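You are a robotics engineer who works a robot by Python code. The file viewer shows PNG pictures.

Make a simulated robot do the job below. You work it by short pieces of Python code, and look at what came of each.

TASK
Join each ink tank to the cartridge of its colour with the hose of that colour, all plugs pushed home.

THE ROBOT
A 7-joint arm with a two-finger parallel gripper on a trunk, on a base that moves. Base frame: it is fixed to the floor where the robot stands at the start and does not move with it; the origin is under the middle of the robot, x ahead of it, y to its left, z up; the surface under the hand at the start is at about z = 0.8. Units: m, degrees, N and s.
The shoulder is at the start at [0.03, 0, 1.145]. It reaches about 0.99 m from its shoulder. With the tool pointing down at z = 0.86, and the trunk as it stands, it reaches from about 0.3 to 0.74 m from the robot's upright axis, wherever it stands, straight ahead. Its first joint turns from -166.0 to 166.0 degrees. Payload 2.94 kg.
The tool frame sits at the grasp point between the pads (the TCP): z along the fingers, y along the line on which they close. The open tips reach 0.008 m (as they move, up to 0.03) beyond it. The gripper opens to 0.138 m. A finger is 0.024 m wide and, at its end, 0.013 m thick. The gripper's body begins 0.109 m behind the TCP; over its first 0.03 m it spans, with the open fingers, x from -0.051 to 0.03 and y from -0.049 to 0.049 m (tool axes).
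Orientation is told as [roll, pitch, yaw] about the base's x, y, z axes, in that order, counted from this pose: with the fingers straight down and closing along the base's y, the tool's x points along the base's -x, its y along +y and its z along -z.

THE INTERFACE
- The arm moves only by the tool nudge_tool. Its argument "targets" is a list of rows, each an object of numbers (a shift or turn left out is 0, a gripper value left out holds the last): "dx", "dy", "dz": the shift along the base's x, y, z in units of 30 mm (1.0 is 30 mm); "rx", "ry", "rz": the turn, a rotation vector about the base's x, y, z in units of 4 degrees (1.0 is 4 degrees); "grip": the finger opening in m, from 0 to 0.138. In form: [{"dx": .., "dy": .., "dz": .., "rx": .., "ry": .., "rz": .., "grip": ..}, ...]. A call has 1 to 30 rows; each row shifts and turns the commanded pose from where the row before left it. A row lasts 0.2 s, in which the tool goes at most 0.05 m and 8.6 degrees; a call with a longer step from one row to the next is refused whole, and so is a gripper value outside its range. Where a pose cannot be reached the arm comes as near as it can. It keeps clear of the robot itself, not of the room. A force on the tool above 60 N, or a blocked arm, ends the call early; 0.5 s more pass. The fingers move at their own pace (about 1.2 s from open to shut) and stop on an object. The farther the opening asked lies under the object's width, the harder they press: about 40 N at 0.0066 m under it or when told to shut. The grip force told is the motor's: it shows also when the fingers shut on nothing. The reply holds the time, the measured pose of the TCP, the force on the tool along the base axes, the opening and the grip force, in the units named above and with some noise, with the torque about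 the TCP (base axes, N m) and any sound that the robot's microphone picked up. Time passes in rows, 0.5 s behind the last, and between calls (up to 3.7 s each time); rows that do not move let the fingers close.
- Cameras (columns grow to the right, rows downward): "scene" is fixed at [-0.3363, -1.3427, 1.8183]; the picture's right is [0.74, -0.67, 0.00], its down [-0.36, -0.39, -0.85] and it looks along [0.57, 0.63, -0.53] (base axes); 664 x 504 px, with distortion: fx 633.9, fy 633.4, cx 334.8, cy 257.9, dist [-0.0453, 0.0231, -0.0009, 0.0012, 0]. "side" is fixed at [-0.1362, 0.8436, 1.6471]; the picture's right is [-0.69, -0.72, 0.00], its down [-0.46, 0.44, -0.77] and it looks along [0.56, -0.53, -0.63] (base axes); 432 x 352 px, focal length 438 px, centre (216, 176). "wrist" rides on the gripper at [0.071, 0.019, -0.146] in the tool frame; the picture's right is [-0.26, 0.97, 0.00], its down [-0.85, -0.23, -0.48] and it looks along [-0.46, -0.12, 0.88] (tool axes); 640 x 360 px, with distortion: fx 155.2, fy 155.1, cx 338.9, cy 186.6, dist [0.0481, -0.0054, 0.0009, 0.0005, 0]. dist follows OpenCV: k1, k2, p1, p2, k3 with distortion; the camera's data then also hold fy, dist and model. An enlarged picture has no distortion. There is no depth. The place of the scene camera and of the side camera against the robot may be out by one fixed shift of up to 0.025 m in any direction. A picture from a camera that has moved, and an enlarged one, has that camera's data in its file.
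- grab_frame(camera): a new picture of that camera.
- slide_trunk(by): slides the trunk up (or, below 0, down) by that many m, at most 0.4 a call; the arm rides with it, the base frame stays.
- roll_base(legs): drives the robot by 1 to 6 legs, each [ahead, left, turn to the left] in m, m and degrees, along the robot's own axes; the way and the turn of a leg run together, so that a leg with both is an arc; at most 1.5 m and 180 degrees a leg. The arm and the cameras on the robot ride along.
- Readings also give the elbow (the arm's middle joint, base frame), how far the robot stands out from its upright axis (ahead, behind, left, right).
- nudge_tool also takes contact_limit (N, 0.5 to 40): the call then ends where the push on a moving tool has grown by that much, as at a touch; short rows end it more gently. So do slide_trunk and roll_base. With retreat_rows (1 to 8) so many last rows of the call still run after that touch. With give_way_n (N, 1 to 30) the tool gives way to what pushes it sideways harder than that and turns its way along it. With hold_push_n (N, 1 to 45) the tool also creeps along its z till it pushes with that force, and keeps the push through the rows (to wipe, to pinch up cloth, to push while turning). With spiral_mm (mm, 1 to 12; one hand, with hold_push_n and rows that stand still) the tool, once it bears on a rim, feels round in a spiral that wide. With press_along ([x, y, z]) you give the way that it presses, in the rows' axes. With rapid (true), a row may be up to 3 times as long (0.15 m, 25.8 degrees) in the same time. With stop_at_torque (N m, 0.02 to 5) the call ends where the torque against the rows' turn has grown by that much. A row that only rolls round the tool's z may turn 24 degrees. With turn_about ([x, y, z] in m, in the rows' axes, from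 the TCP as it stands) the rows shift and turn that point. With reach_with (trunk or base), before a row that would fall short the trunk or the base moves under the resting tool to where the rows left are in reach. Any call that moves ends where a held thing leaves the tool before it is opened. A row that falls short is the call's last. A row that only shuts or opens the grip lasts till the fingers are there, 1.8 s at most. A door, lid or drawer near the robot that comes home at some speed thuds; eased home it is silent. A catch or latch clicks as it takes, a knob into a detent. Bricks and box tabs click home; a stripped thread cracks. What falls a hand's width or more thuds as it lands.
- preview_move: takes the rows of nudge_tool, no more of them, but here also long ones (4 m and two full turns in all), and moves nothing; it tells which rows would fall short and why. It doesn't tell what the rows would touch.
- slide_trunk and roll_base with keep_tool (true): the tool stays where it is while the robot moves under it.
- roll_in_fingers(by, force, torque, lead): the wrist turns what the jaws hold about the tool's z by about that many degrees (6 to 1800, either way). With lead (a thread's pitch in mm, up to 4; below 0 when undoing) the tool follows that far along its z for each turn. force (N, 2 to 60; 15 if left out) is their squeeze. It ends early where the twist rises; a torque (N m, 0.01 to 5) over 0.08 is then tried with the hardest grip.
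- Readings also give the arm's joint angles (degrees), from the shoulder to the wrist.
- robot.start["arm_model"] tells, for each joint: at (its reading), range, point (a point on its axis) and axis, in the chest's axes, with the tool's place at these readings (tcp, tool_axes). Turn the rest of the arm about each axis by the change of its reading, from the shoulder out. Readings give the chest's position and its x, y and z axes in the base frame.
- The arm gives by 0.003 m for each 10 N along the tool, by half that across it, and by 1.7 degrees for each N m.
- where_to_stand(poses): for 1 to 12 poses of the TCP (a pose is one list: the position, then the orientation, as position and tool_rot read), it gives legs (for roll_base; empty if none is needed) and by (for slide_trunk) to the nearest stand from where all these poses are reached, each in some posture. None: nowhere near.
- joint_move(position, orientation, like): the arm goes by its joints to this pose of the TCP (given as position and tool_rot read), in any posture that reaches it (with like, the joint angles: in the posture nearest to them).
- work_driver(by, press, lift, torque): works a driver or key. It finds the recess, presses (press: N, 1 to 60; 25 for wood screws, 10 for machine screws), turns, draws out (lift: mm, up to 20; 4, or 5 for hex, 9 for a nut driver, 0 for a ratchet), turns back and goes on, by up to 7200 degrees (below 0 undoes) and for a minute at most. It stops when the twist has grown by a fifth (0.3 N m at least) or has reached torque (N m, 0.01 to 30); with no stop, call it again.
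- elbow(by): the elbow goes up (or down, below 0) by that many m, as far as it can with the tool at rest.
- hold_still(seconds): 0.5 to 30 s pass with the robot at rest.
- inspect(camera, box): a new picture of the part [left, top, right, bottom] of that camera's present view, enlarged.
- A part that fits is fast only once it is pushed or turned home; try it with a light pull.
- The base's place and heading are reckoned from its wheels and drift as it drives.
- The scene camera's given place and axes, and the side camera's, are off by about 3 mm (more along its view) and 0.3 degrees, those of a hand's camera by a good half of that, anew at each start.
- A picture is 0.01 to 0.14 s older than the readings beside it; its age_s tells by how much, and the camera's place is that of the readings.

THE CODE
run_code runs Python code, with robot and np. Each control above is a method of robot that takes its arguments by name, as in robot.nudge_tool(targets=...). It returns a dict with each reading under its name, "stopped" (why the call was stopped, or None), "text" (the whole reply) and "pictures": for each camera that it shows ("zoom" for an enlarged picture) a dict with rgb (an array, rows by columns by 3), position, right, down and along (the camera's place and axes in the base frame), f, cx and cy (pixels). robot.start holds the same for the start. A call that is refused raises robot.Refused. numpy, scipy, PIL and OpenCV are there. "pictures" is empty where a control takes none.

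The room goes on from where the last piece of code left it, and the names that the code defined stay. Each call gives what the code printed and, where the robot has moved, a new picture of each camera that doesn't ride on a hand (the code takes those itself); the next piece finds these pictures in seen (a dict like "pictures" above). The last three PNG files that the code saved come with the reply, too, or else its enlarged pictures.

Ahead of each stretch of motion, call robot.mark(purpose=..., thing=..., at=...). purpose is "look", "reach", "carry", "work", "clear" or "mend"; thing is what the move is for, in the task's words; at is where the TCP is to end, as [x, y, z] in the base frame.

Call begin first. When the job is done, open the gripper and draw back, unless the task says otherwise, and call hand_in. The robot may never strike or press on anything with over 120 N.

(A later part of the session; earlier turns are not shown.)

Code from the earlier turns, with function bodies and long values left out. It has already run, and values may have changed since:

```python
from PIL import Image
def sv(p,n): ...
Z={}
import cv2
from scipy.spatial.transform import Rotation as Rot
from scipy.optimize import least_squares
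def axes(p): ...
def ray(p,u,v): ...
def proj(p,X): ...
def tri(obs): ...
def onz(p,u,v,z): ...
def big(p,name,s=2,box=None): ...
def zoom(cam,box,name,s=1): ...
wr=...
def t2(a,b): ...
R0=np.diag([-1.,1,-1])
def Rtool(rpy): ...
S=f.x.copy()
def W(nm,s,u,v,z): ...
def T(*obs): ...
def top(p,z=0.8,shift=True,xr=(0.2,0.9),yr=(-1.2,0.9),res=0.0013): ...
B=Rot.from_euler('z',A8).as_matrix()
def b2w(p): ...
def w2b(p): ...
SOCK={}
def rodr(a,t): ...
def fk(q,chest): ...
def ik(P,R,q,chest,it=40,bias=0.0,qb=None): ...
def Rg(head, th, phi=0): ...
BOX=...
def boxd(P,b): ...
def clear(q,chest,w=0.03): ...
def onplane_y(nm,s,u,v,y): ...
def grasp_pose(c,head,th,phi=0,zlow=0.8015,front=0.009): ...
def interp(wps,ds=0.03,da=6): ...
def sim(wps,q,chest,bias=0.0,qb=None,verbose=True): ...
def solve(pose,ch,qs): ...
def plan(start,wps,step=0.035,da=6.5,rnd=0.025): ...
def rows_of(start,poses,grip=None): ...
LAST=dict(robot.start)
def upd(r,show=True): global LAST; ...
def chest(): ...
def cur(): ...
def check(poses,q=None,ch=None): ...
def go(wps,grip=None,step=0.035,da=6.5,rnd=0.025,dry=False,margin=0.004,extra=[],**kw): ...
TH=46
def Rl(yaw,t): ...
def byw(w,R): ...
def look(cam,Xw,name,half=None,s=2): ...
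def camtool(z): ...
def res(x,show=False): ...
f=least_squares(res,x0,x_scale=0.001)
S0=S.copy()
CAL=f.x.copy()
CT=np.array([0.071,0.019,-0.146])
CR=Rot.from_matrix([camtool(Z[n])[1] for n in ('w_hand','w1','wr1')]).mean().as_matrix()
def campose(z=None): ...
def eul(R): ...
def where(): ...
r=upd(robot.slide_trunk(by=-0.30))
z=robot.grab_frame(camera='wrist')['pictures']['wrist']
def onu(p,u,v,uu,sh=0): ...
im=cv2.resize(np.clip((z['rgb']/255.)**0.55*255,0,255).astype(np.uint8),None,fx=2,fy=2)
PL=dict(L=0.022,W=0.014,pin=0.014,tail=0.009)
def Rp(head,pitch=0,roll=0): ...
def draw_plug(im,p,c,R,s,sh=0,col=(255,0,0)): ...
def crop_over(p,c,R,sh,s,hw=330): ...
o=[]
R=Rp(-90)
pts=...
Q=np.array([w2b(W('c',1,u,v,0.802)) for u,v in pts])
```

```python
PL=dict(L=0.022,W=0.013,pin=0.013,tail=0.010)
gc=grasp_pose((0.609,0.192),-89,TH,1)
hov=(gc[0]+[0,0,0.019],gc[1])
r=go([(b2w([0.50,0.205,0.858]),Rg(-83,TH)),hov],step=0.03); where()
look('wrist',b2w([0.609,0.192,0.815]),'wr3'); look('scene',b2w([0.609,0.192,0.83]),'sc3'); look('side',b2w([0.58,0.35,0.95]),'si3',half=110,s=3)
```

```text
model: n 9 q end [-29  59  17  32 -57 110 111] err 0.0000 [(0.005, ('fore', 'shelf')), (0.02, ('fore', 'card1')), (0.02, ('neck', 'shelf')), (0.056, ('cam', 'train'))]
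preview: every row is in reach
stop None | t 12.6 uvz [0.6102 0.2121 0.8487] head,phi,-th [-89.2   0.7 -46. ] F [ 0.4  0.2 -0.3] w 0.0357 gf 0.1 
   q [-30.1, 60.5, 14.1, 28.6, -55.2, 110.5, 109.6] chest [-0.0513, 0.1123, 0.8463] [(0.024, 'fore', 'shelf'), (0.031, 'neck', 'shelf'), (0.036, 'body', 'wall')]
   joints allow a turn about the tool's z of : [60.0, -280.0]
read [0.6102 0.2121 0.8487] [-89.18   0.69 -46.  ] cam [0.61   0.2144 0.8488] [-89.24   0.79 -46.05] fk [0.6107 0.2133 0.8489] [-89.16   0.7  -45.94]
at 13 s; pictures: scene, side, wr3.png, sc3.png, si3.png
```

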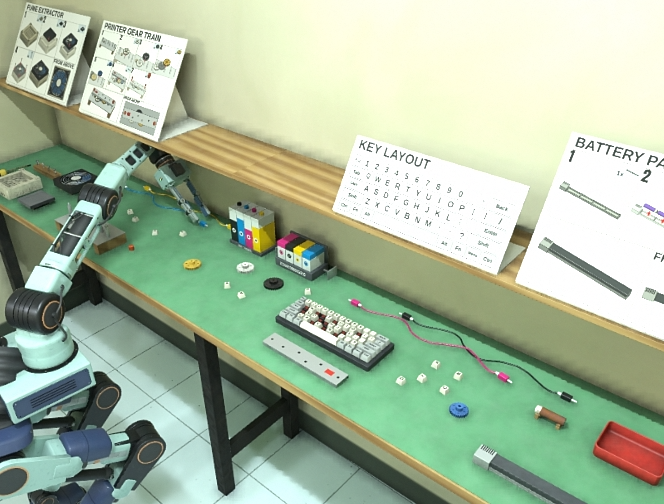

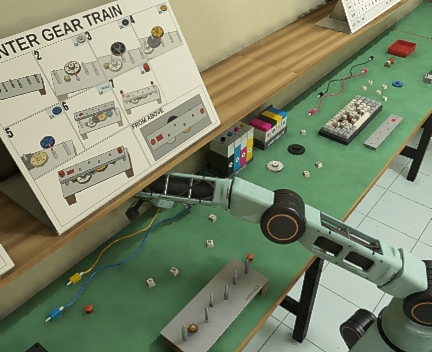

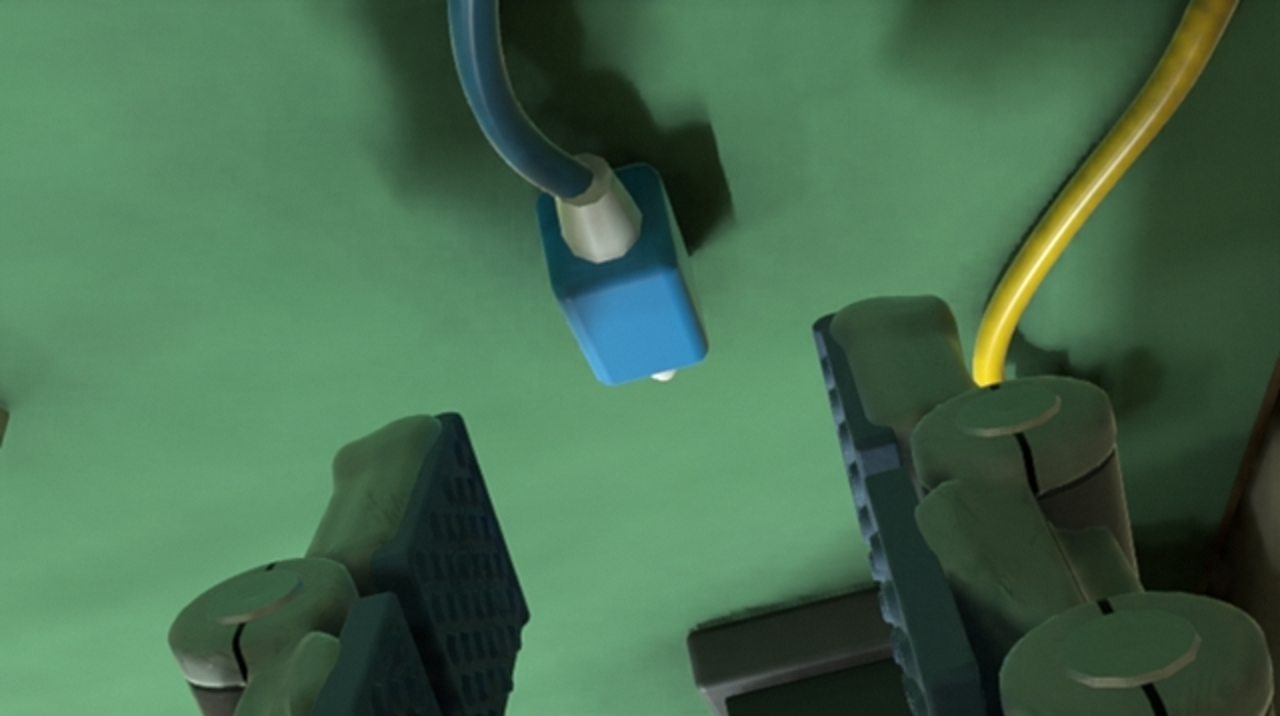

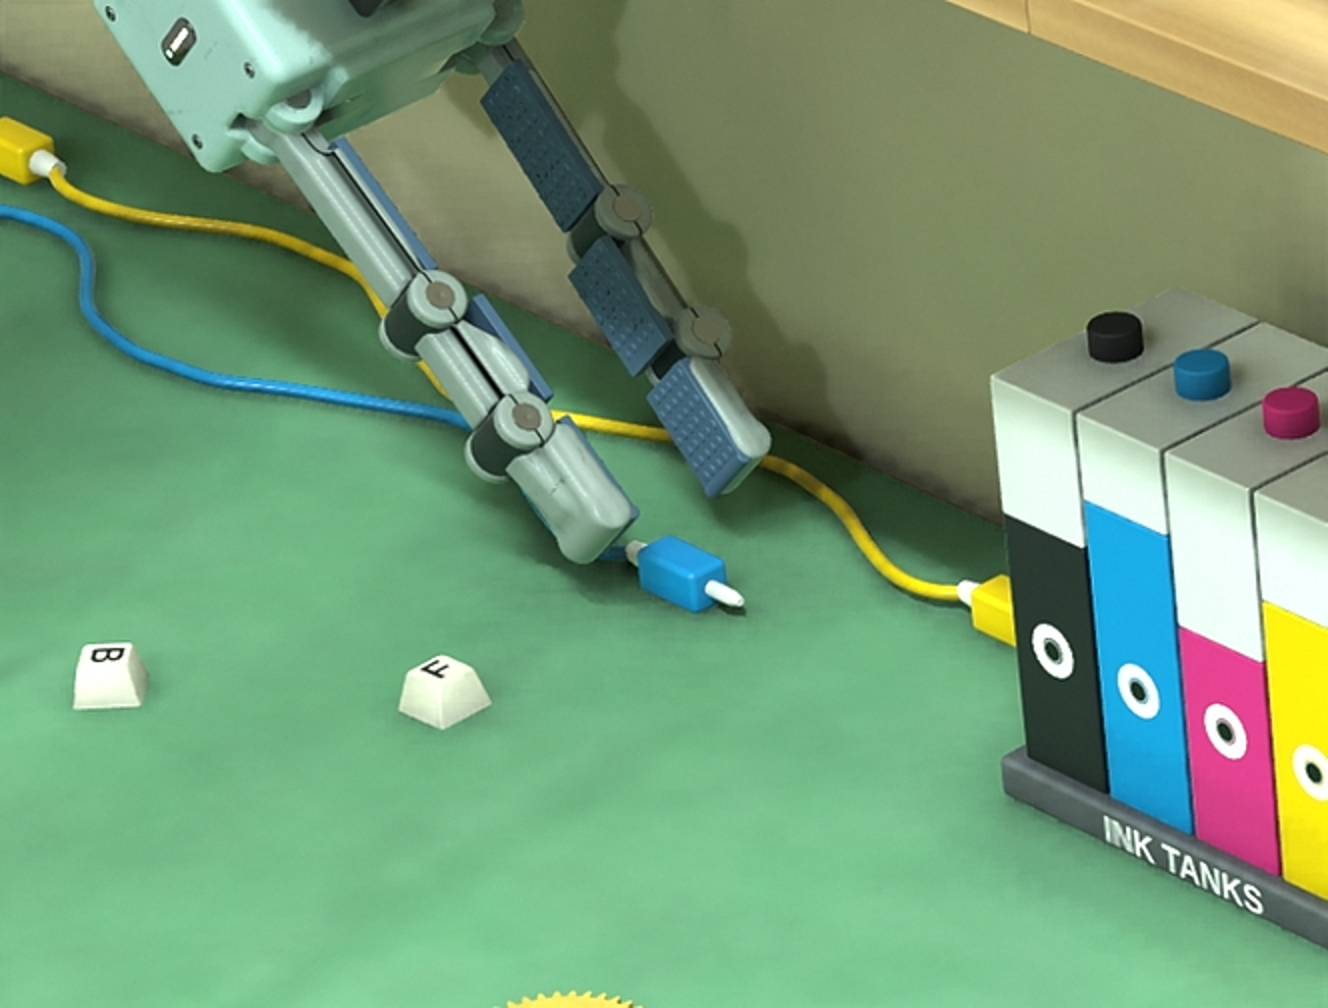

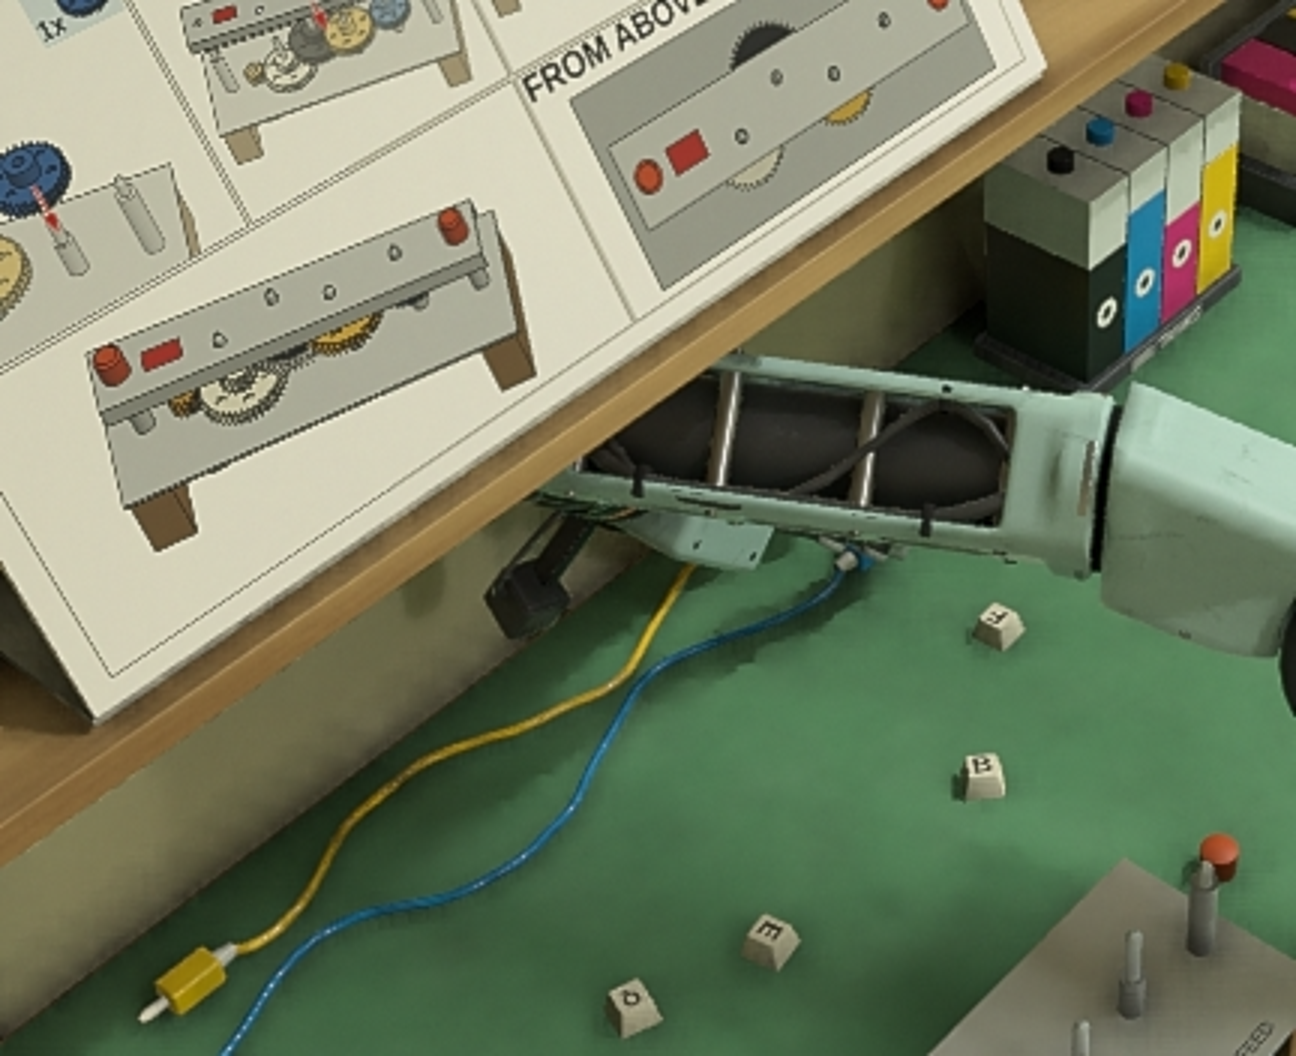

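```python
FG=dict(zip('a,b,z1,z2,e0,e1,hw,kx,ky,kz,my,mz,dw'.split(','),CAL[6:19]))
WC=np.zeros(6)
def toolcam(z,wc=None):
    wc=WC if wc is None else wc; c=dict(z); M=Rot.from_rotvec(wc[3:]).as_matrix()@CR
    c['position']=CT+wc[:3]; c['right'],c['down'],c['along']=M.T; return c
def res(x):
    s0=x[:3]; s1=x[3:6]; a,b,z1,z2,e0,e1,hw,kx,ky,kz,my,mz,dw=x[6:19]; wc=x[19:25]; s3=x[25:28]; c=x[28:31]; Rq=Rp(x[31]*100); s2=x[32:35]; o=[]
    y0=0.069+dw; y1=0.01785+dw
    obs=[('sc_hand',2,s0,[((a,-b,z1),651,288),((-a,-b,z1),808,239),((a,-b,z2),673,455),((-a,-b,z2),827,404),((hw,y0,e0),520,757),((-hw,y0,e0),601,727)]),
    ('si_hand',2,s0,[((-a,b,z1),569,19),((a,b,z1),704,58),((-a,b,z2),532,159),((a,b,z2),663,200),((-hw,-y0,e0),640,444),((hw,-y0,e0),704,467)]),
    ('sc1',2,s1,[((-a,-b,z1),244,153),((a,-b,z1),178,267),((-a,-b,z2),370,299),((a,-b,z2),302,411),((-hw,y1,e1),1003,760),((hw,y1,e1),957,810),((-kx,-ky,kz),748,698),((-kx,ky,kz),936,611),((-kx,-my,mz),627,561),((-kx,my,mz),827,476)]),
    ('si1',3,s1,[((-a,-b,z1),745,245),((-a,-b,z2),794,327),((a,-b,z1),673,470),((a,-b,z2),726,541),((hw,y1,e1),613,629)]),
    ('sc3',2,s3,[((-a,-b,z2),249,69),((a,-b,z2),196,141),((a,-b,z1),110,13),((-kx,-ky,kz),527,416),((-kx,ky,kz),706,329),((-kx,-my,mz),441,294),((-kx,my,mz),627,207),((hw,y1,e1),709,496),((-hw,y1,e1),750,460)])]
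    for n,s,sh,L in obs:
        p,R=Z[n]['pose']
        for t,u,v in L: o+=list(proj(Z[n],p+R@np.array(t)+sh)-np.array([u,v])/s)
    for n,L in (('wr1',[((hw,y1,e1),746,199),((hw,-y1,e1),474,271),((-hw,-y1,e1),527,420),((kx,-ky,kz),321,404),((kx,ky,kz),891,264),((kx,-my,mz),215,620),((kx,my,mz),983,443)]),('w_hand',[((hw,y0,e0),854,122),((hw,-y0,e0),383,241),((-hw,-y0,e0),416,302)])):
        for t,u,v in L: o+=list((proj(toolcam(Z[n],wc),t)-np.array([u,v])/2)/1.5)
    tip=c+0.024*Rq[:,0]; tail=c-0.021*Rq[:,0]
    for n,s,X,u,v in (('sc3',2,tip,742,602),('sc3',2,tail,631,549),('si_L1',3,tip,648,623),('si_L1',3,tail,459,773)): o+=list(proj(Z[n],X+S0)-np.array([u,v])/s)
    L=[('wr3',s3,tail,583,180),('wr3',s3,c+Rq@[0.0105,0,0.006],655,373),('wr2',s2,tip,724,277)]+[('wr2b',s2,b2w(SOCK[k]),*uv) for k,uv in {'Tk':(818,221),'Tc':(762,265),'Tm':(714,302),'Ty':(673,334)}.items()]+[('w_ports',s0,b2w(SOCK[k]),*uv) for k,uv in wr.items() if k in SOCK]
    for n,sh,X,u,v in L:
        p,R=Z[n]['pose']; o+=list((proj(toolcam(Z[n],wc),(X+S0-sh-p)@R)-np.array([u,v])/2)/1.5)
    o+=list(wc[:3]/0.0015)+list(wc[3:]/0.003)+[(e0-0.008)/0.0005,(hw-0.012)/0.0005,dw/0.0005]+list((s1-s2)/0.0012)+list((s3-s2)/0.0012)
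    return np.array(o)
Z['w_ports']['pose']=Z['w_hand']['pose']
f=least_squares(res,np.r_[CAL,S0,b2w([0.61,0.192,0.8065]),-0.9,S0],x_scale=0.001,loss='soft_l1'); x=f.x
print('S0',x[:3],'S1',x[3:6],'S2',x[32:35],'S3',x[25:28]); print(np.round(x[6:19],4)); print(x[19:22],np.degrees(x[22:25])); print('plug',w2b(x[28:31]),x[31]*100); print(np.round(f.fun,1))
WC=x[19:25].copy(); FG=dict(zip(FG,x[6:19])); CAL2=x.copy()
p,R=Z['wr3']['pose']; c=x[28:31]+S0-x[25:28]; print('plug in reading frame',w2b(c))
Image.fromarray(crop_over(toolcam(Z['wr3']),(c-p)@R,R.T@Rp(x[31]*100),0,4)).save('a.png')
```

```text
S0 [-0.0181  0.0048  0.0072] S1 [-0.0179  0.006   0.0086] S2 [-0.0196  0.0049  0.0082] S3 [-0.0195  0.0059  0.0086]
[ 0.021   0.0472 -0.1633 -0.1213  0.0079  0.0306  0.0117  0.0133  0.0316 -0.0061  0.0327 -0.0463  0.0006]
[0.0002 0.0007 0.001 ] [-0.133   0.0847 -0.2395]
plug [0.6105 0.1918 0.8067] -89.92241066699717
[-1.2 -0.2 -1.2 -0.1 -1.1 -0.1 -1.  -0.1  2.1  0.5  1.2  1.2 -0.4  0.  -0.2 -0.1  0.  -0.1 -0.  -0.1 -0.8 -1.1 -0.5 -1.  -0.3 -0.1 -0.   0.2 -0.1  0.3  0.2
  0.2 -1.  -2.7  1.1  0.5  0.2 -0.6  0.9 -0.1  0.  -0.  -0.2 -0.1  0.5  0.5  0.1 -0.1  0.4  0.7 -0.  -0.2 -0.1  0.2 -0.3  0.   0.4  0.  -0.3  0.2  0.1 -0.
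  0.4  0.  -0.6  0.1  0.1 -0.   1.   0.2 -3.2  0.2  0.1 -0.   0.  -0.9 -0.3  0.2 -0.   0.3 -0.2  0.4  0.3 -0.4  0.2  0.1  0.3  0.4 -0.1 -0.1 -0.2  0.5 -0.3
 -0.8  1.2  0.2 -0.  -0.4 -0.2  1.3 -0.1  0.3 -0.3 -0.7  0.   0.8 -0.2 -0.3 -0.2 -0.4 -0.1 -0.3 -0.3 -0.3  0.8 -0.1  0.4 -0.2  0.2  0.1  0.2  0.2  0.1  0.2
  0.3  0.2  0.3 -0.2  0.1  0.5  0.6 -0.8  0.5 -1.4 -0.2 -0.6  1.1  1.5  0.9  0.4  0.1  0.8  0.4]
plug in reading frame [0.611  0.191  0.8057]
at 13 s; pictures: a.png
```

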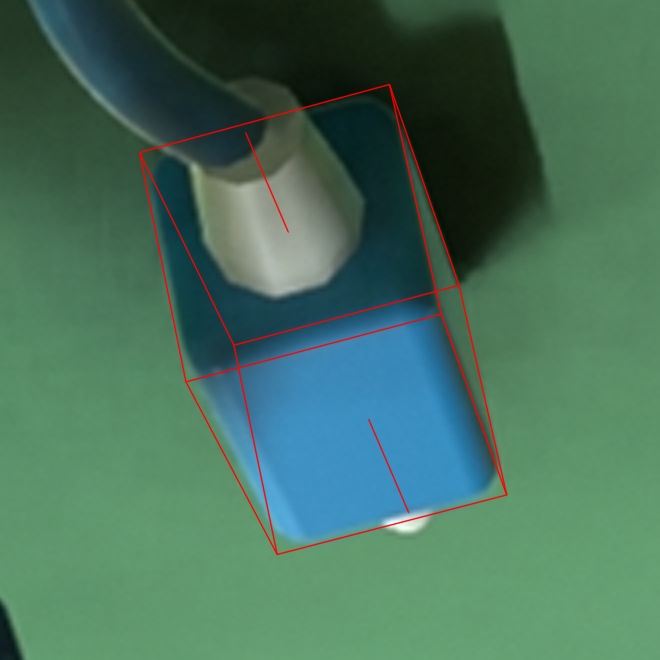

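```python
E=0.0306
gc=grasp_pose((0.611,0.191),-89.7,TH,0.3,zlow=0.8002,front=0.010)
r=go([gc],grip=0.03,step=0.01,contact_limit=4); where()
if r['stopped'] is None:
    r=upd(robot.nudge_tool(targets=[{'grip':0.0}])); where()
look('wrist',b2w([0.609,0.192,0.81]),'wr4'); look('scene',b2w([0.609,0.192,0.83]),'sc4')
```

```text
model: n 4 q end [-29  61  14  31 -55 109 112] err 0.0000 [(0.027, ('fore', 'shelf')), (0.034, ('body', 'wall')), (0.034, ('neck', 'shelf')), (0.042, ('fore', 'wall'))]
preview: every row is in reach
stop None | t 13.9 uvz [0.6092 0.2124 0.8289] head,phi,-th [-89.7   0.7 -46.2] F [ 0.8  0.5 -0.9] w 0.0296 gf 0.1 
   q [-29.5, 59.9, 14.1, 33.0, -54.3, 108.4, 112.9] chest [-0.0512, 0.1123, 0.8463] [(0.036, 'body', 'wall'), (0.038, 'fore', 'shelf'), (0.044, 'cam', 'wall')]
   joints allow a turn about the tool's z of : [60.0, -280.0]
read [0.6092 0.2124 0.8289] [-89.68   0.69 -46.2 ] cam [0.609  0.2134 0.8309] [-89.69   0.8  -46.17] fk [0.61   0.2115 0.8306] [-89.7    0.78 -46.21]
stop None | t 15.0 uvz [0.6092 0.2123 0.8289] head,phi,-th [-89.7   0.4 -45.8] F [ 0.8 -0.7  0.2] w 0.013 gf 40.0 
   q [-29.4, 60.0, 14.3, 32.5, -54.1, 108.6, 112.4] chest [-0.0512, 0.1123, 0.8462] [(0.036, 'body', 'wall'), (0.038, 'fore', 'shelf'), (0.043, 'fore', 'wall')]
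   mean force : [-0.09, -0.23, 0.13]
   joints allow a turn about the tool's z of : [60.0, -280.0]
read [0.6092 0.2123 0.8289] [-89.67   0.42 -45.8 ] cam [0.6083 0.2126 0.8301] [-89.67   0.37 -45.76] fk [0.6099 0.2119 0.8309] [-89.6    0.47 -45.76]
at 15 s; pictures: scene, side, wr4.png, sc4.png
```

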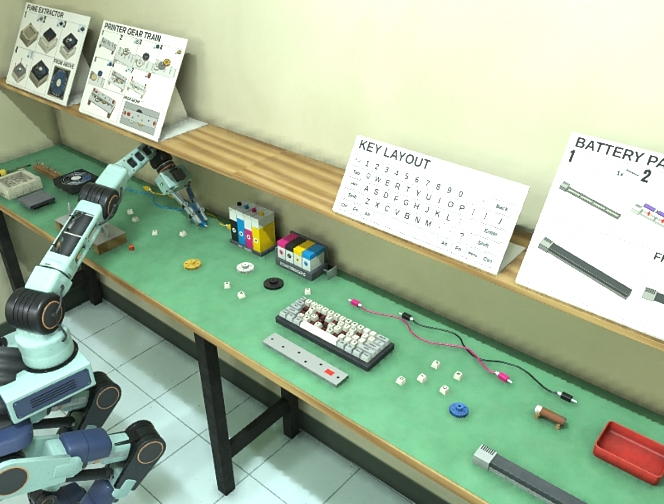

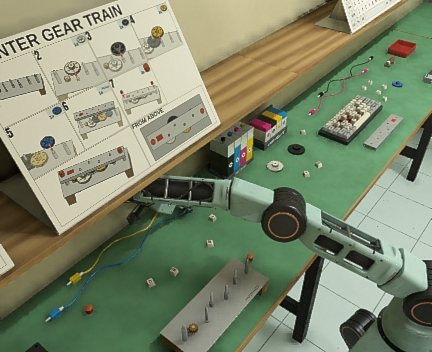

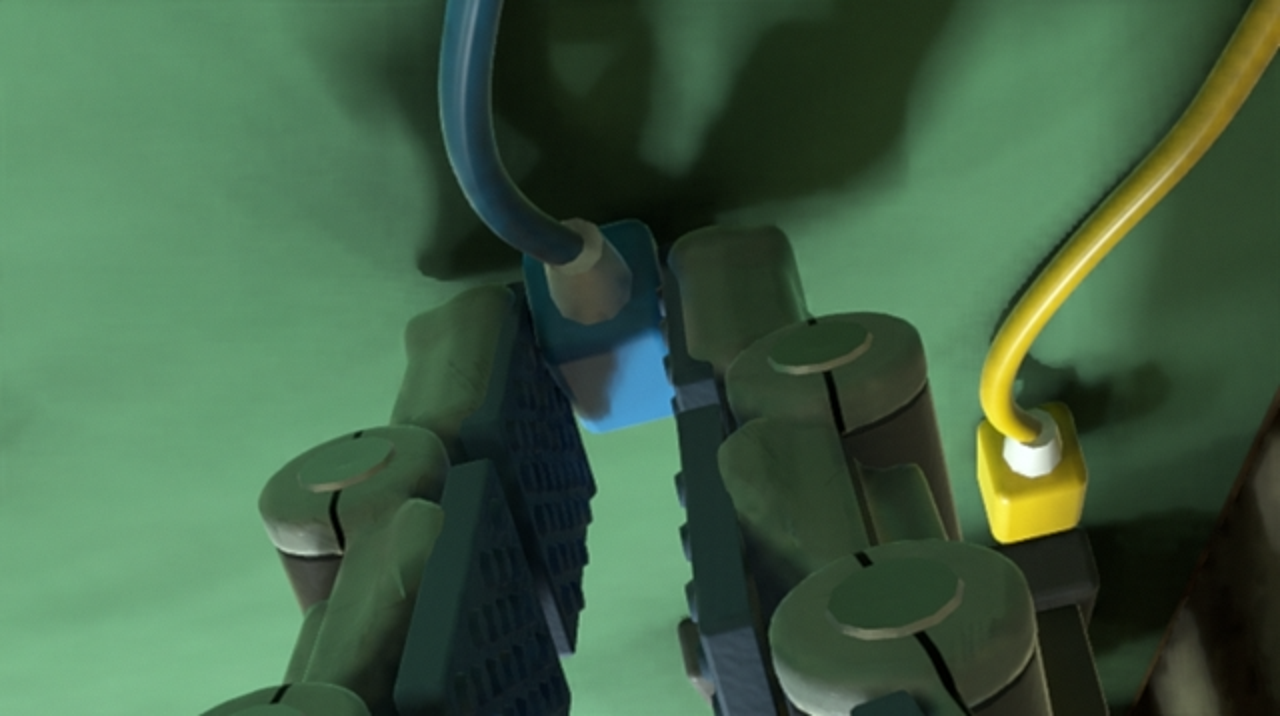

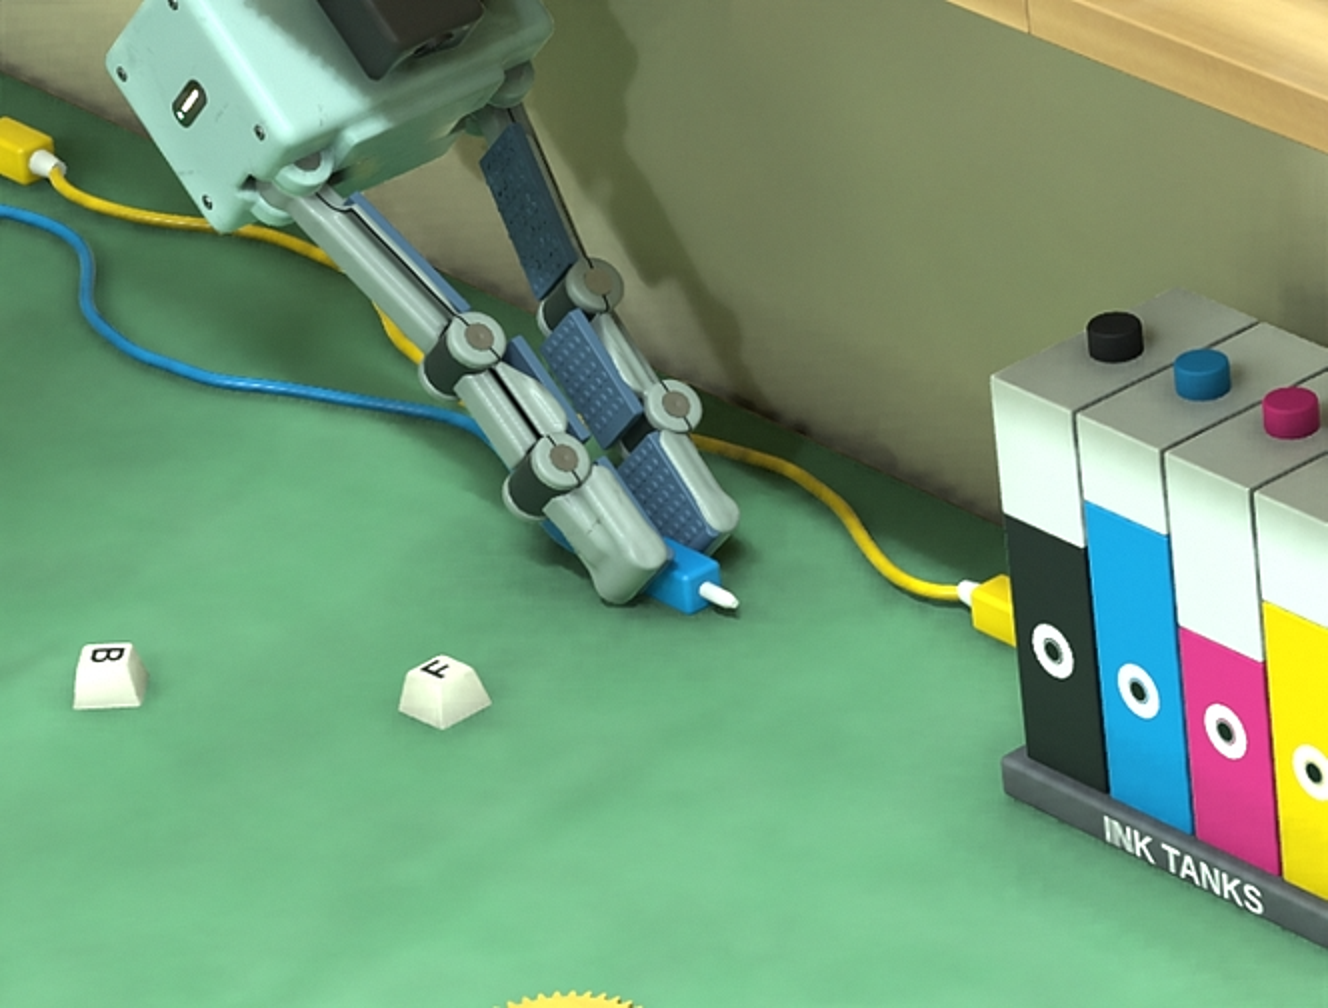

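```python
_cp={}
def cur():
    if _cp.get('t')!=LAST['t']:
        a=(np.array(LAST['position']),Rtool(LAST['tool_rot'])); b=campose(); c=fk(LAST['joint angles'],chest())
        _cp['t']=LAST['t']; _cp['v']=(0.3*a[0]+0.3*b[0]+0.4*c[0],Rot.from_matrix([a[1],b[1],c[1]]).mean().as_matrix())
    return _cp['v'][0].copy(),_cp['v'][1].copy()
def inhand(th,zlow=0.0012,front=0.010):
    p,R=grasp_pose((0,0),0,th,0,zlow,front); return (b2w([0,0,0.0065])-p)@R,R.T@Rp(0)
HOLD=inhand(TH); print(HOLD)
def PP(c,head,pitch=0,roll=0):
    R=Rp(head,pitch,roll)@HOLD[1].T; return b2w(c)-R@HOLD[0],R
def trace(ps):
    q=np.array(LAST['joint angles'])
    for p,R in ps:
        q,e=ik(p,R,q,chest()); print(np.round(w2b(p+R@HOLD[0]),3),'wr',np.round(w2b(p-0.272*R[:,2]),3),np.round(q).astype(int),clear(q,chest())[:2])
wps=[PP([0.595,0.16,0.822],-85,7,6),PP([0.545,0.05,0.835],-72,8,14),PP([0.47,-0.10,0.88],-58,0,5),PP([0.46,-0.235,0.88],-25),PP([0.555,-0.272,0.85],0)]
trace(go(wps,dry=True,step=0.028,rnd=0.015))
```

```text
(array([0.0036, 0.    , 0.0317]), array([[-0.6947, -0.    , -0.7193],
       [-0.    ,  1.    ,  0.    ],
       [ 0.7193, -0.    , -0.6947]]))
model: n 24 q end [ 17  27 -32  87  65  55 -84] err 0.0000 [(0.027, ('fore', 'shelf')), (0.042, ('fore', 'card1')), (0.044, ('body', 'wall')), (0.058, ('neck', 'shelf'))]
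preview: every row is in reach
[0.606 0.184 0.809] wr [0.593 0.405 1.017] [-29  55  14  42 -55 105 116] [(0.031, 'fore', 'shelf'), (0.044, 'body', 'wall')]
[0.599 0.169 0.817] wr [0.567 0.4   1.011] [-28  49  14  55 -56  99 121] [(0.027, 'fore', 'shelf'), (0.042, 'fore', 'card1')]
[0.589 0.147 0.823] wr [0.537 0.382 1.008] [-27  42  13  68 -58  93 125] [(0.029, 'fore', 'shelf'), (0.043, 'fore', 'card1')]
[0.579 0.124 0.826] wr [0.509 0.356 1.009] [-24  36  13  79 -60  87 128] [(0.034, 'fore', 'shelf'), (0.048, 'fore', 'card1')]
[0.568 0.101 0.829] wr [0.481 0.329 1.01 ] [-22  30  13  89 -62  80 130] [(0.043, 'fore', 'shelf'), (0.057, 'fore', 'card1')]
[0.558 0.078 0.832] wr [0.453 0.3   1.01 ] [-20  24  13  97 -64  74 132] [(0.056, 'fore', 'shelf'), (0.065, 'neck', 'shelf')]
[0.547 0.055 0.835] wr [0.428 0.271 1.012] [-17  19  13 104 -66  68 132] [(0.068, 'fore', 'shelf'), (0.071, 'cam', 'bench')]
[0.536 0.032 0.84 ] wr [0.411 0.242 1.02 ] [-15  15  12 109 -67  64 129] [(0.072, 'fore', 'shelf'), (0.078, 'cam', 'bench')]
[0.525 0.009 0.847] wr [0.397 0.213 1.033] [-12  11  11 112 -66  60 124] [(0.074, 'fore', 'shelf'), (0.081, 'neck', 'shelf')]
[ 0.514 -0.013  0.854] wr [0.385 0.184 1.045] [ -9   7  10 114 -64  56 118] [(0.077, 'fore', 'shelf'), (0.081, 'body', 'shelf')]
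[ 0.502 -0.036  0.861] wr [0.372 0.156 1.058] [ -6   4   9 116 -62  52 111] [(0.076, 'body', 'shelf'), (0.083, 'fore', 'shelf')]
[ 0.491 -0.059  0.868] wr [0.361 0.127 1.07 ] [ -3   1   7 117 -59  48 103] [(0.073, 'body', 'shelf'), (0.09, 'fore', 'shelf')]
[ 0.48  -0.081  0.874] wr [0.349 0.097 1.082] [ -1  -1   5 118 -55  44  94] [(0.072, 'body', 'shelf'), (0.094, 'neck', 'shelf')]
[ 0.471 -0.105  0.879] wr [0.336 0.066 1.091] [  2  -3   2 118 -51  40  84] [(0.076, 'body', 'shelf'), (0.1, 'neck', 'shelf')]
[ 0.468 -0.13   0.88 ] wr [0.32  0.029 1.092] [  4  -5  -2 120 -47  33  71] [(0.084, 'body', 'shelf'), (0.109, 'neck', 'shelf')]
[ 0.466 -0.155  0.88 ] wr [ 0.304 -0.01   1.092] [  5  -5  -8 120 -38  25  53] [(0.093, 'body', 'shelf'), (0.113, 'body', 'bracket')]
[ 0.465 -0.18   0.88 ] wr [ 0.29  -0.051  1.092] [  4  -5 -17 119 -20  20  27] [(0.101, 'body', 'shelf'), (0.118, 'body', 'bracket')]
[ 0.463 -0.205  0.88 ] wr [ 0.277 -0.093  1.093] [ -1  -3 -28 117   6  19  -8] [(0.106, 'body', 'shelf'), (0.124, 'body', 'bracket')]
[ 0.464 -0.228  0.879] wr [ 0.269 -0.134  1.092] [ -2   1 -36 114  31  24 -40] [(0.11, 'body', 'shelf'), (0.132, 'body', 'bracket')]
[ 0.48  -0.242  0.874] wr [ 0.277 -0.169  1.087] [  2   7 -37 109  48  31 -60] [(0.108, 'body', 'shelf'), (0.133, 'body', 'bracket')]
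[ 0.503 -0.252  0.866] wr [ 0.294 -0.201  1.08 ] [  7  13 -36 104  57  39 -72] [(0.101, 'body', 'shelf'), (0.122, 'neck', 'shelf')]
[ 0.527 -0.261  0.859] wr [ 0.313 -0.233  1.072] [ 12  19 -35  97  62  46 -79] [(0.092, 'body', 'shelf'), (0.111, 'neck', 'shelf')]
[ 0.546 -0.268  0.853] wr [ 0.33  -0.259  1.067] [ 15  25 -33  91  64  52 -83] [(0.088, 'body', 'shelf'), (0.102, 'body', 'keyb')]
[ 0.555 -0.272  0.85 ] wr [ 0.339 -0.272  1.064] [ 17  27 -32  87  65  55 -84] [(0.086, 'body', 'shelf'), (0.097, 'body', 'keyb')]
at 15 s; pictures: scene, side
```

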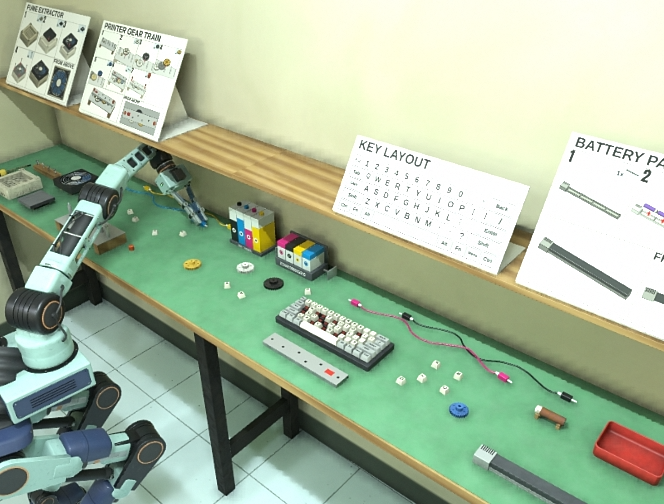

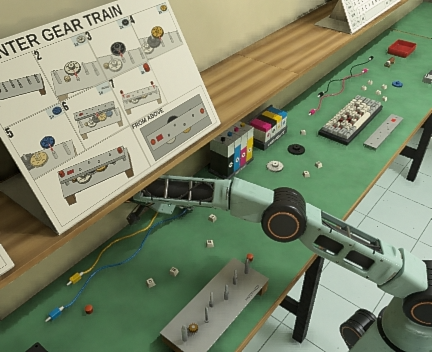

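```python
def mark(pu,th,at): robot.mark(purpose=pu,thing=th,at=[round(float(x),4) for x in at])
mark('carry','cyan hose plug to the cyan cartridge',PP([0.566,-0.272,0.849],0)[0])
wps=[PP([0.607,0.185,0.816],-89,2,1),PP([0.595,0.155,0.824],-85,7,6),PP([0.55,0.05,0.838],-74,8,14),PP([0.515,-0.02,0.86],-68,4,10)]
r=go(wps,step=0.028,rnd=0.012,margin=0.012)
def over(n='o',c=(0.53,0.05,0.82),h1=110,h2=110):
    look('scene',b2w(c),n+'_sc',half=h1); look('side',b2w(c),n+'_si',half=h2,s=3)
    z=robot.grab_frame(camera='wrist')['pictures']['wrist']; z['pose']=cur(); Z[n+'_w']=z; big(z,n+'_w.png',2)
over(c=(0.55,0.2,0.82),h1=80)
```

```text
model: n 11 q end [ -8   8  10 112 -62  57 116] err 0.0000 [(0.025, ('fore', 'shelf')), (0.04, ('fore', 'card1')), (0.042, ('body', 'wall')), (0.054, ('neck', 'shelf'))]
preview: every row is in reach
stop None | t 17.6 uvz [ 0.5022 -0.0017  0.8815] head,phi,-th [-67.4  10.1 -50.4] F [-0.4  0.4  0.4] w 0.013 gf 39.9 
   q [-7.5, 8.0, 10.5, 111.8, -62.0, 57.0, 116.5] chest [-0.0513, 0.1123, 0.846] [(0.065, 'fore', 'shelf'), (0.072, 'body', 'shelf'), (0.072, 'neck', 'shelf')]
   joints allow a turn about the tool's z of : [50.0, -290.0]
at 18 s; pictures: scene, side, o_sc.png, o_si.png, o_w.png
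```

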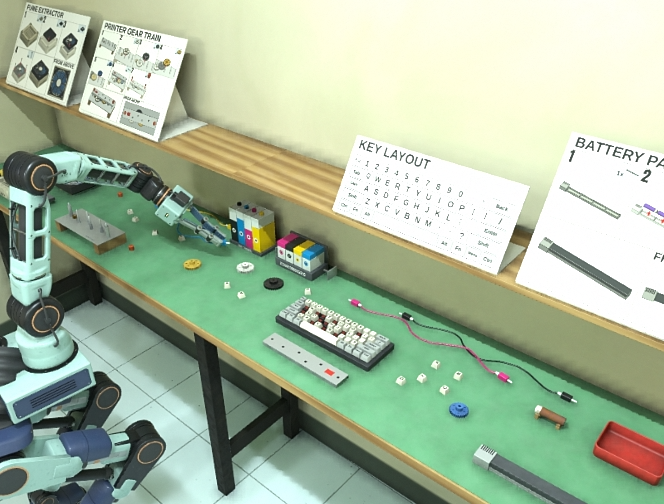

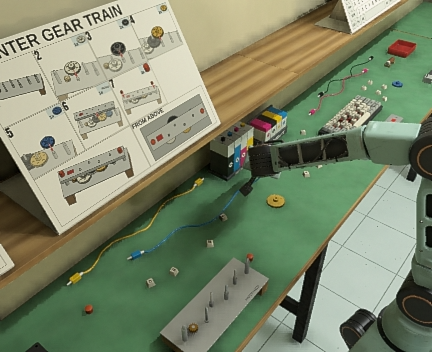

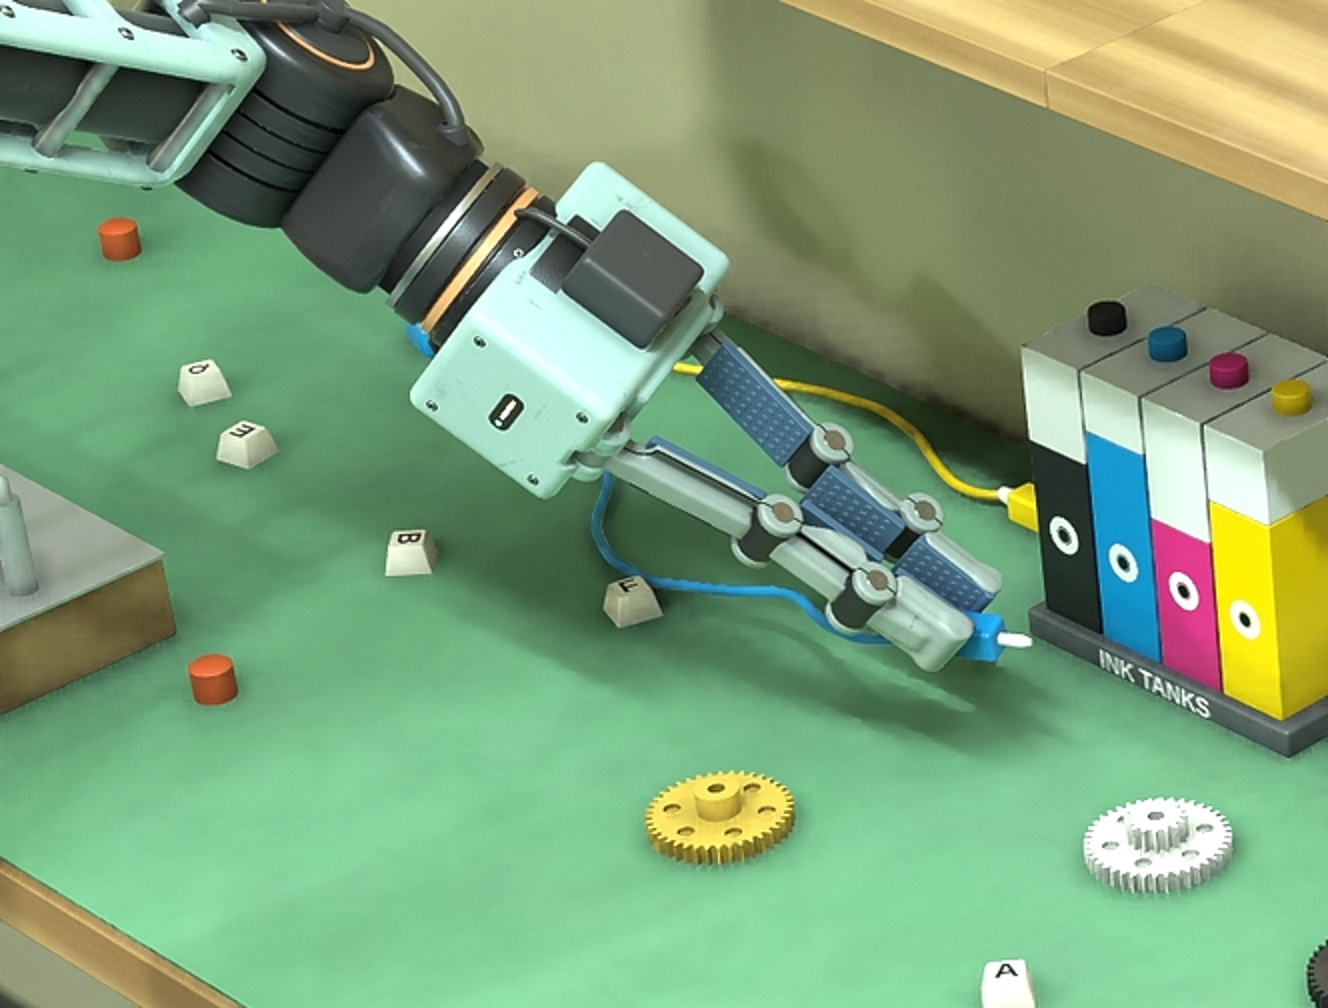

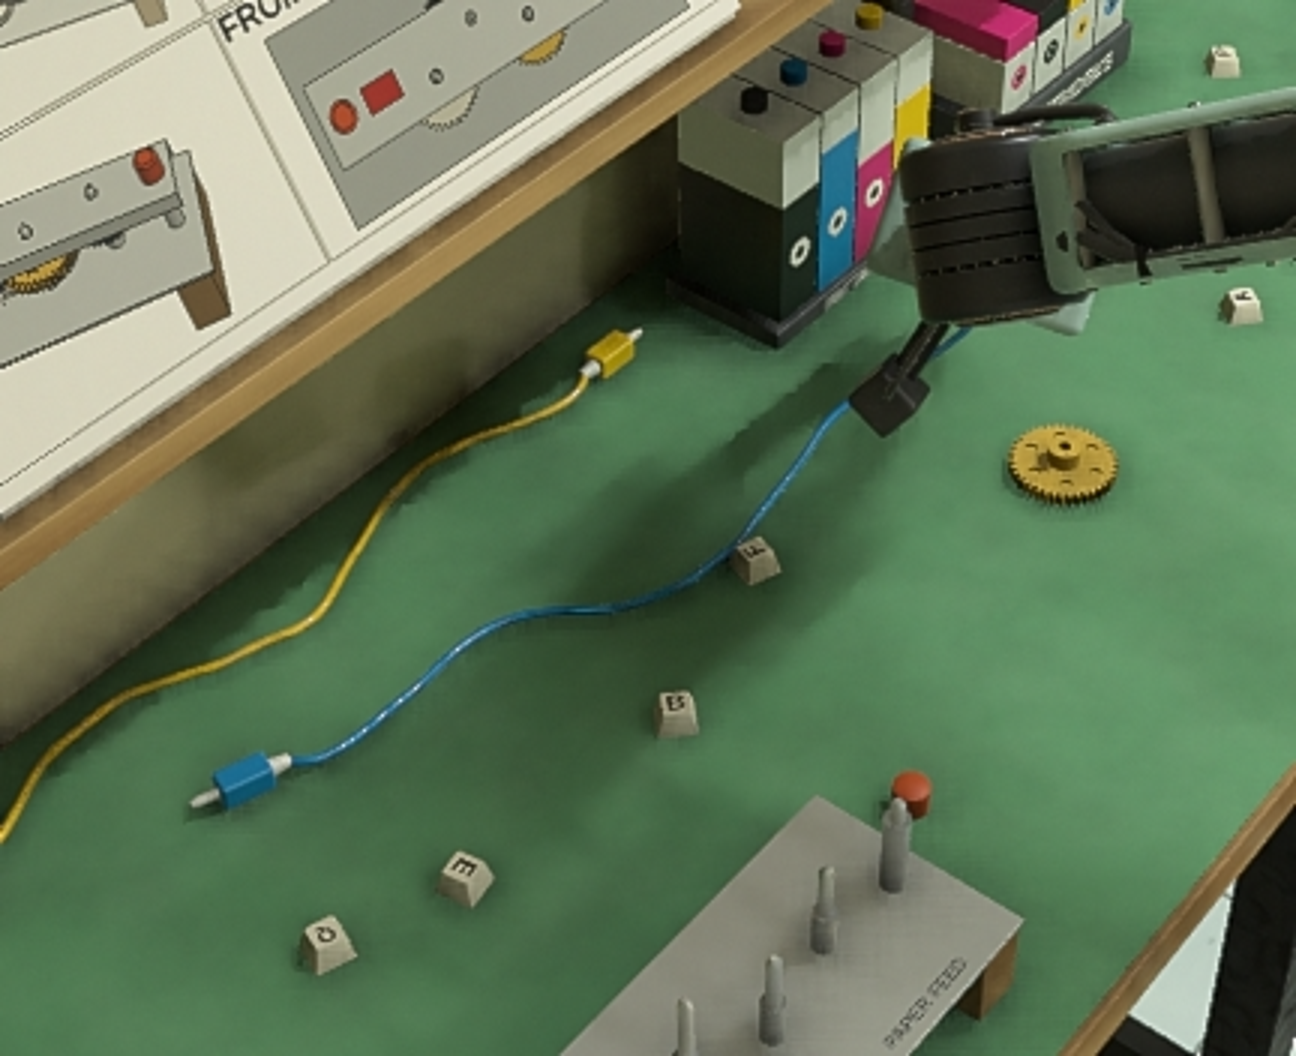

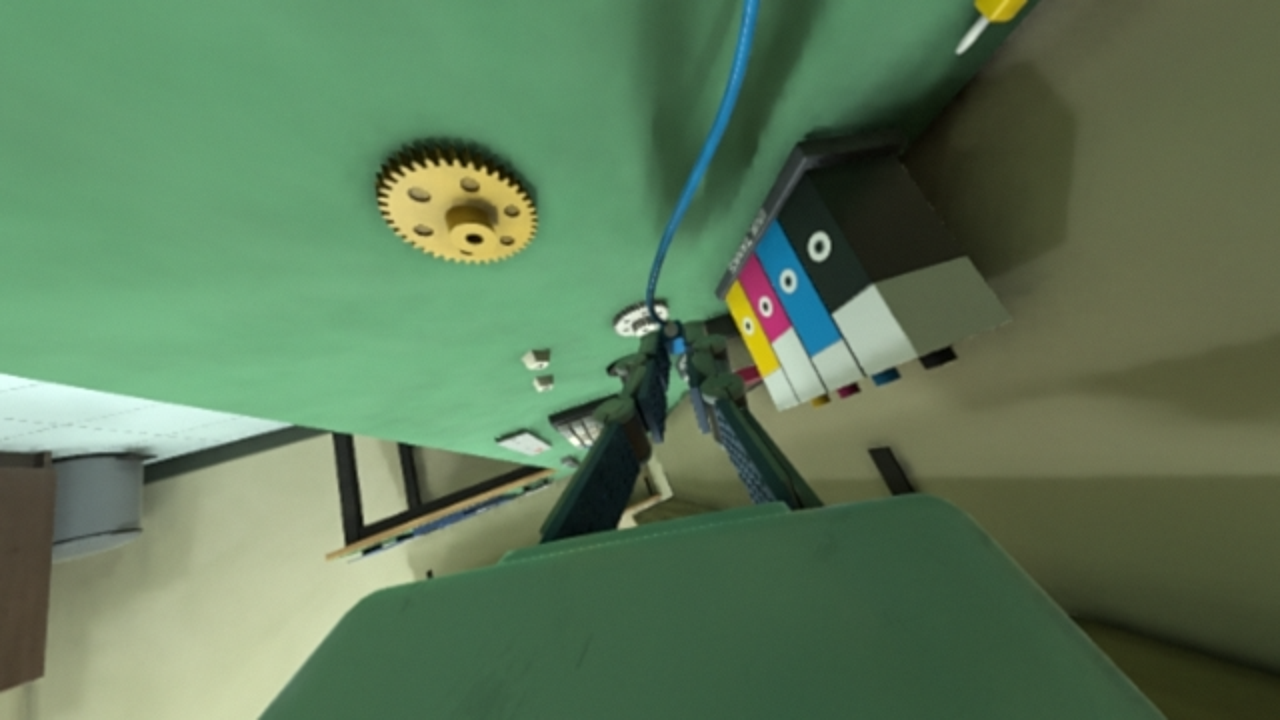

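```python
def topb(p,ur,vr,z=0.8,res=0.0004,sh=None,grid=0.05):
    sh=S if sh is None else sh
    us=np.arange(ur[1],ur[0],-res); vs=np.arange(vr[1],vr[0],-res); Vg,Ug=np.meshgrid(vs,us)
    pts=b2w(np.c_[Ug.ravel(),Vg.ravel(),np.full(Ug.size,z)])+sh
    uv=proj(p,pts).reshape(*Ug.shape,2).astype(np.float32)-0.5
    im=cv2.remap(p['rgb'],uv[...,0],uv[...,1],cv2.INTER_CUBIC)
    if grid:
        ov=im.copy()
        for x in np.arange(np.ceil(ur[0]/grid)*grid,ur[1],grid):
            r=int(round((ur[1]-x)/res)); cv2.line(ov,(0,r),(im.shape[1],r),(255,255,255),1)
        for y in np.arange(np.ceil(vr[0]/grid)*grid,vr[1],grid):
            c=int(round((vr[1]-y)/res)); cv2.line(ov,(c,0),(c,im.shape[0]),(255,255,255),1)
        im=cv2.addWeighted(im,0.7,ov,0.3,0)
        for x in np.arange(np.ceil(ur[0]/grid)*grid,ur[1],grid): cv2.putText(im,'%.2f'%x,(2,int((ur[1]-x)/res)-2),0,0.4,(255,255,255),1)
        for y in np.arange(np.ceil(vr[0]/grid)*grid,vr[1],grid): cv2.putText(im,'%.2f'%y,(int((vr[1]-y)/res)+2,12),0,0.4,(255,255,255),1)
    return im
look('scene',b2w([0.54,0.22,0.81]),'sc5'); look('side',b2w([0.54,0.22,0.81]),'si5',s=3)
a=[topb(Z[n],(0.49,0.57),(0.155,0.235),0.8,0.0002,grid=0.02) for n in ('si_L1','sc3','si5','sc5')]
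Image.fromarray(np.vstack([np.hstack(a[:2]),np.hstack(a[2:])])).save('a.png')
Image.fromarray(topb(Z['o_si'],(0.38,0.70),(-0.05,0.55),0.803,0.0005)).save('b.png')
```

```text
at 18 s; pictures: si5.png, a.png, b.png
```

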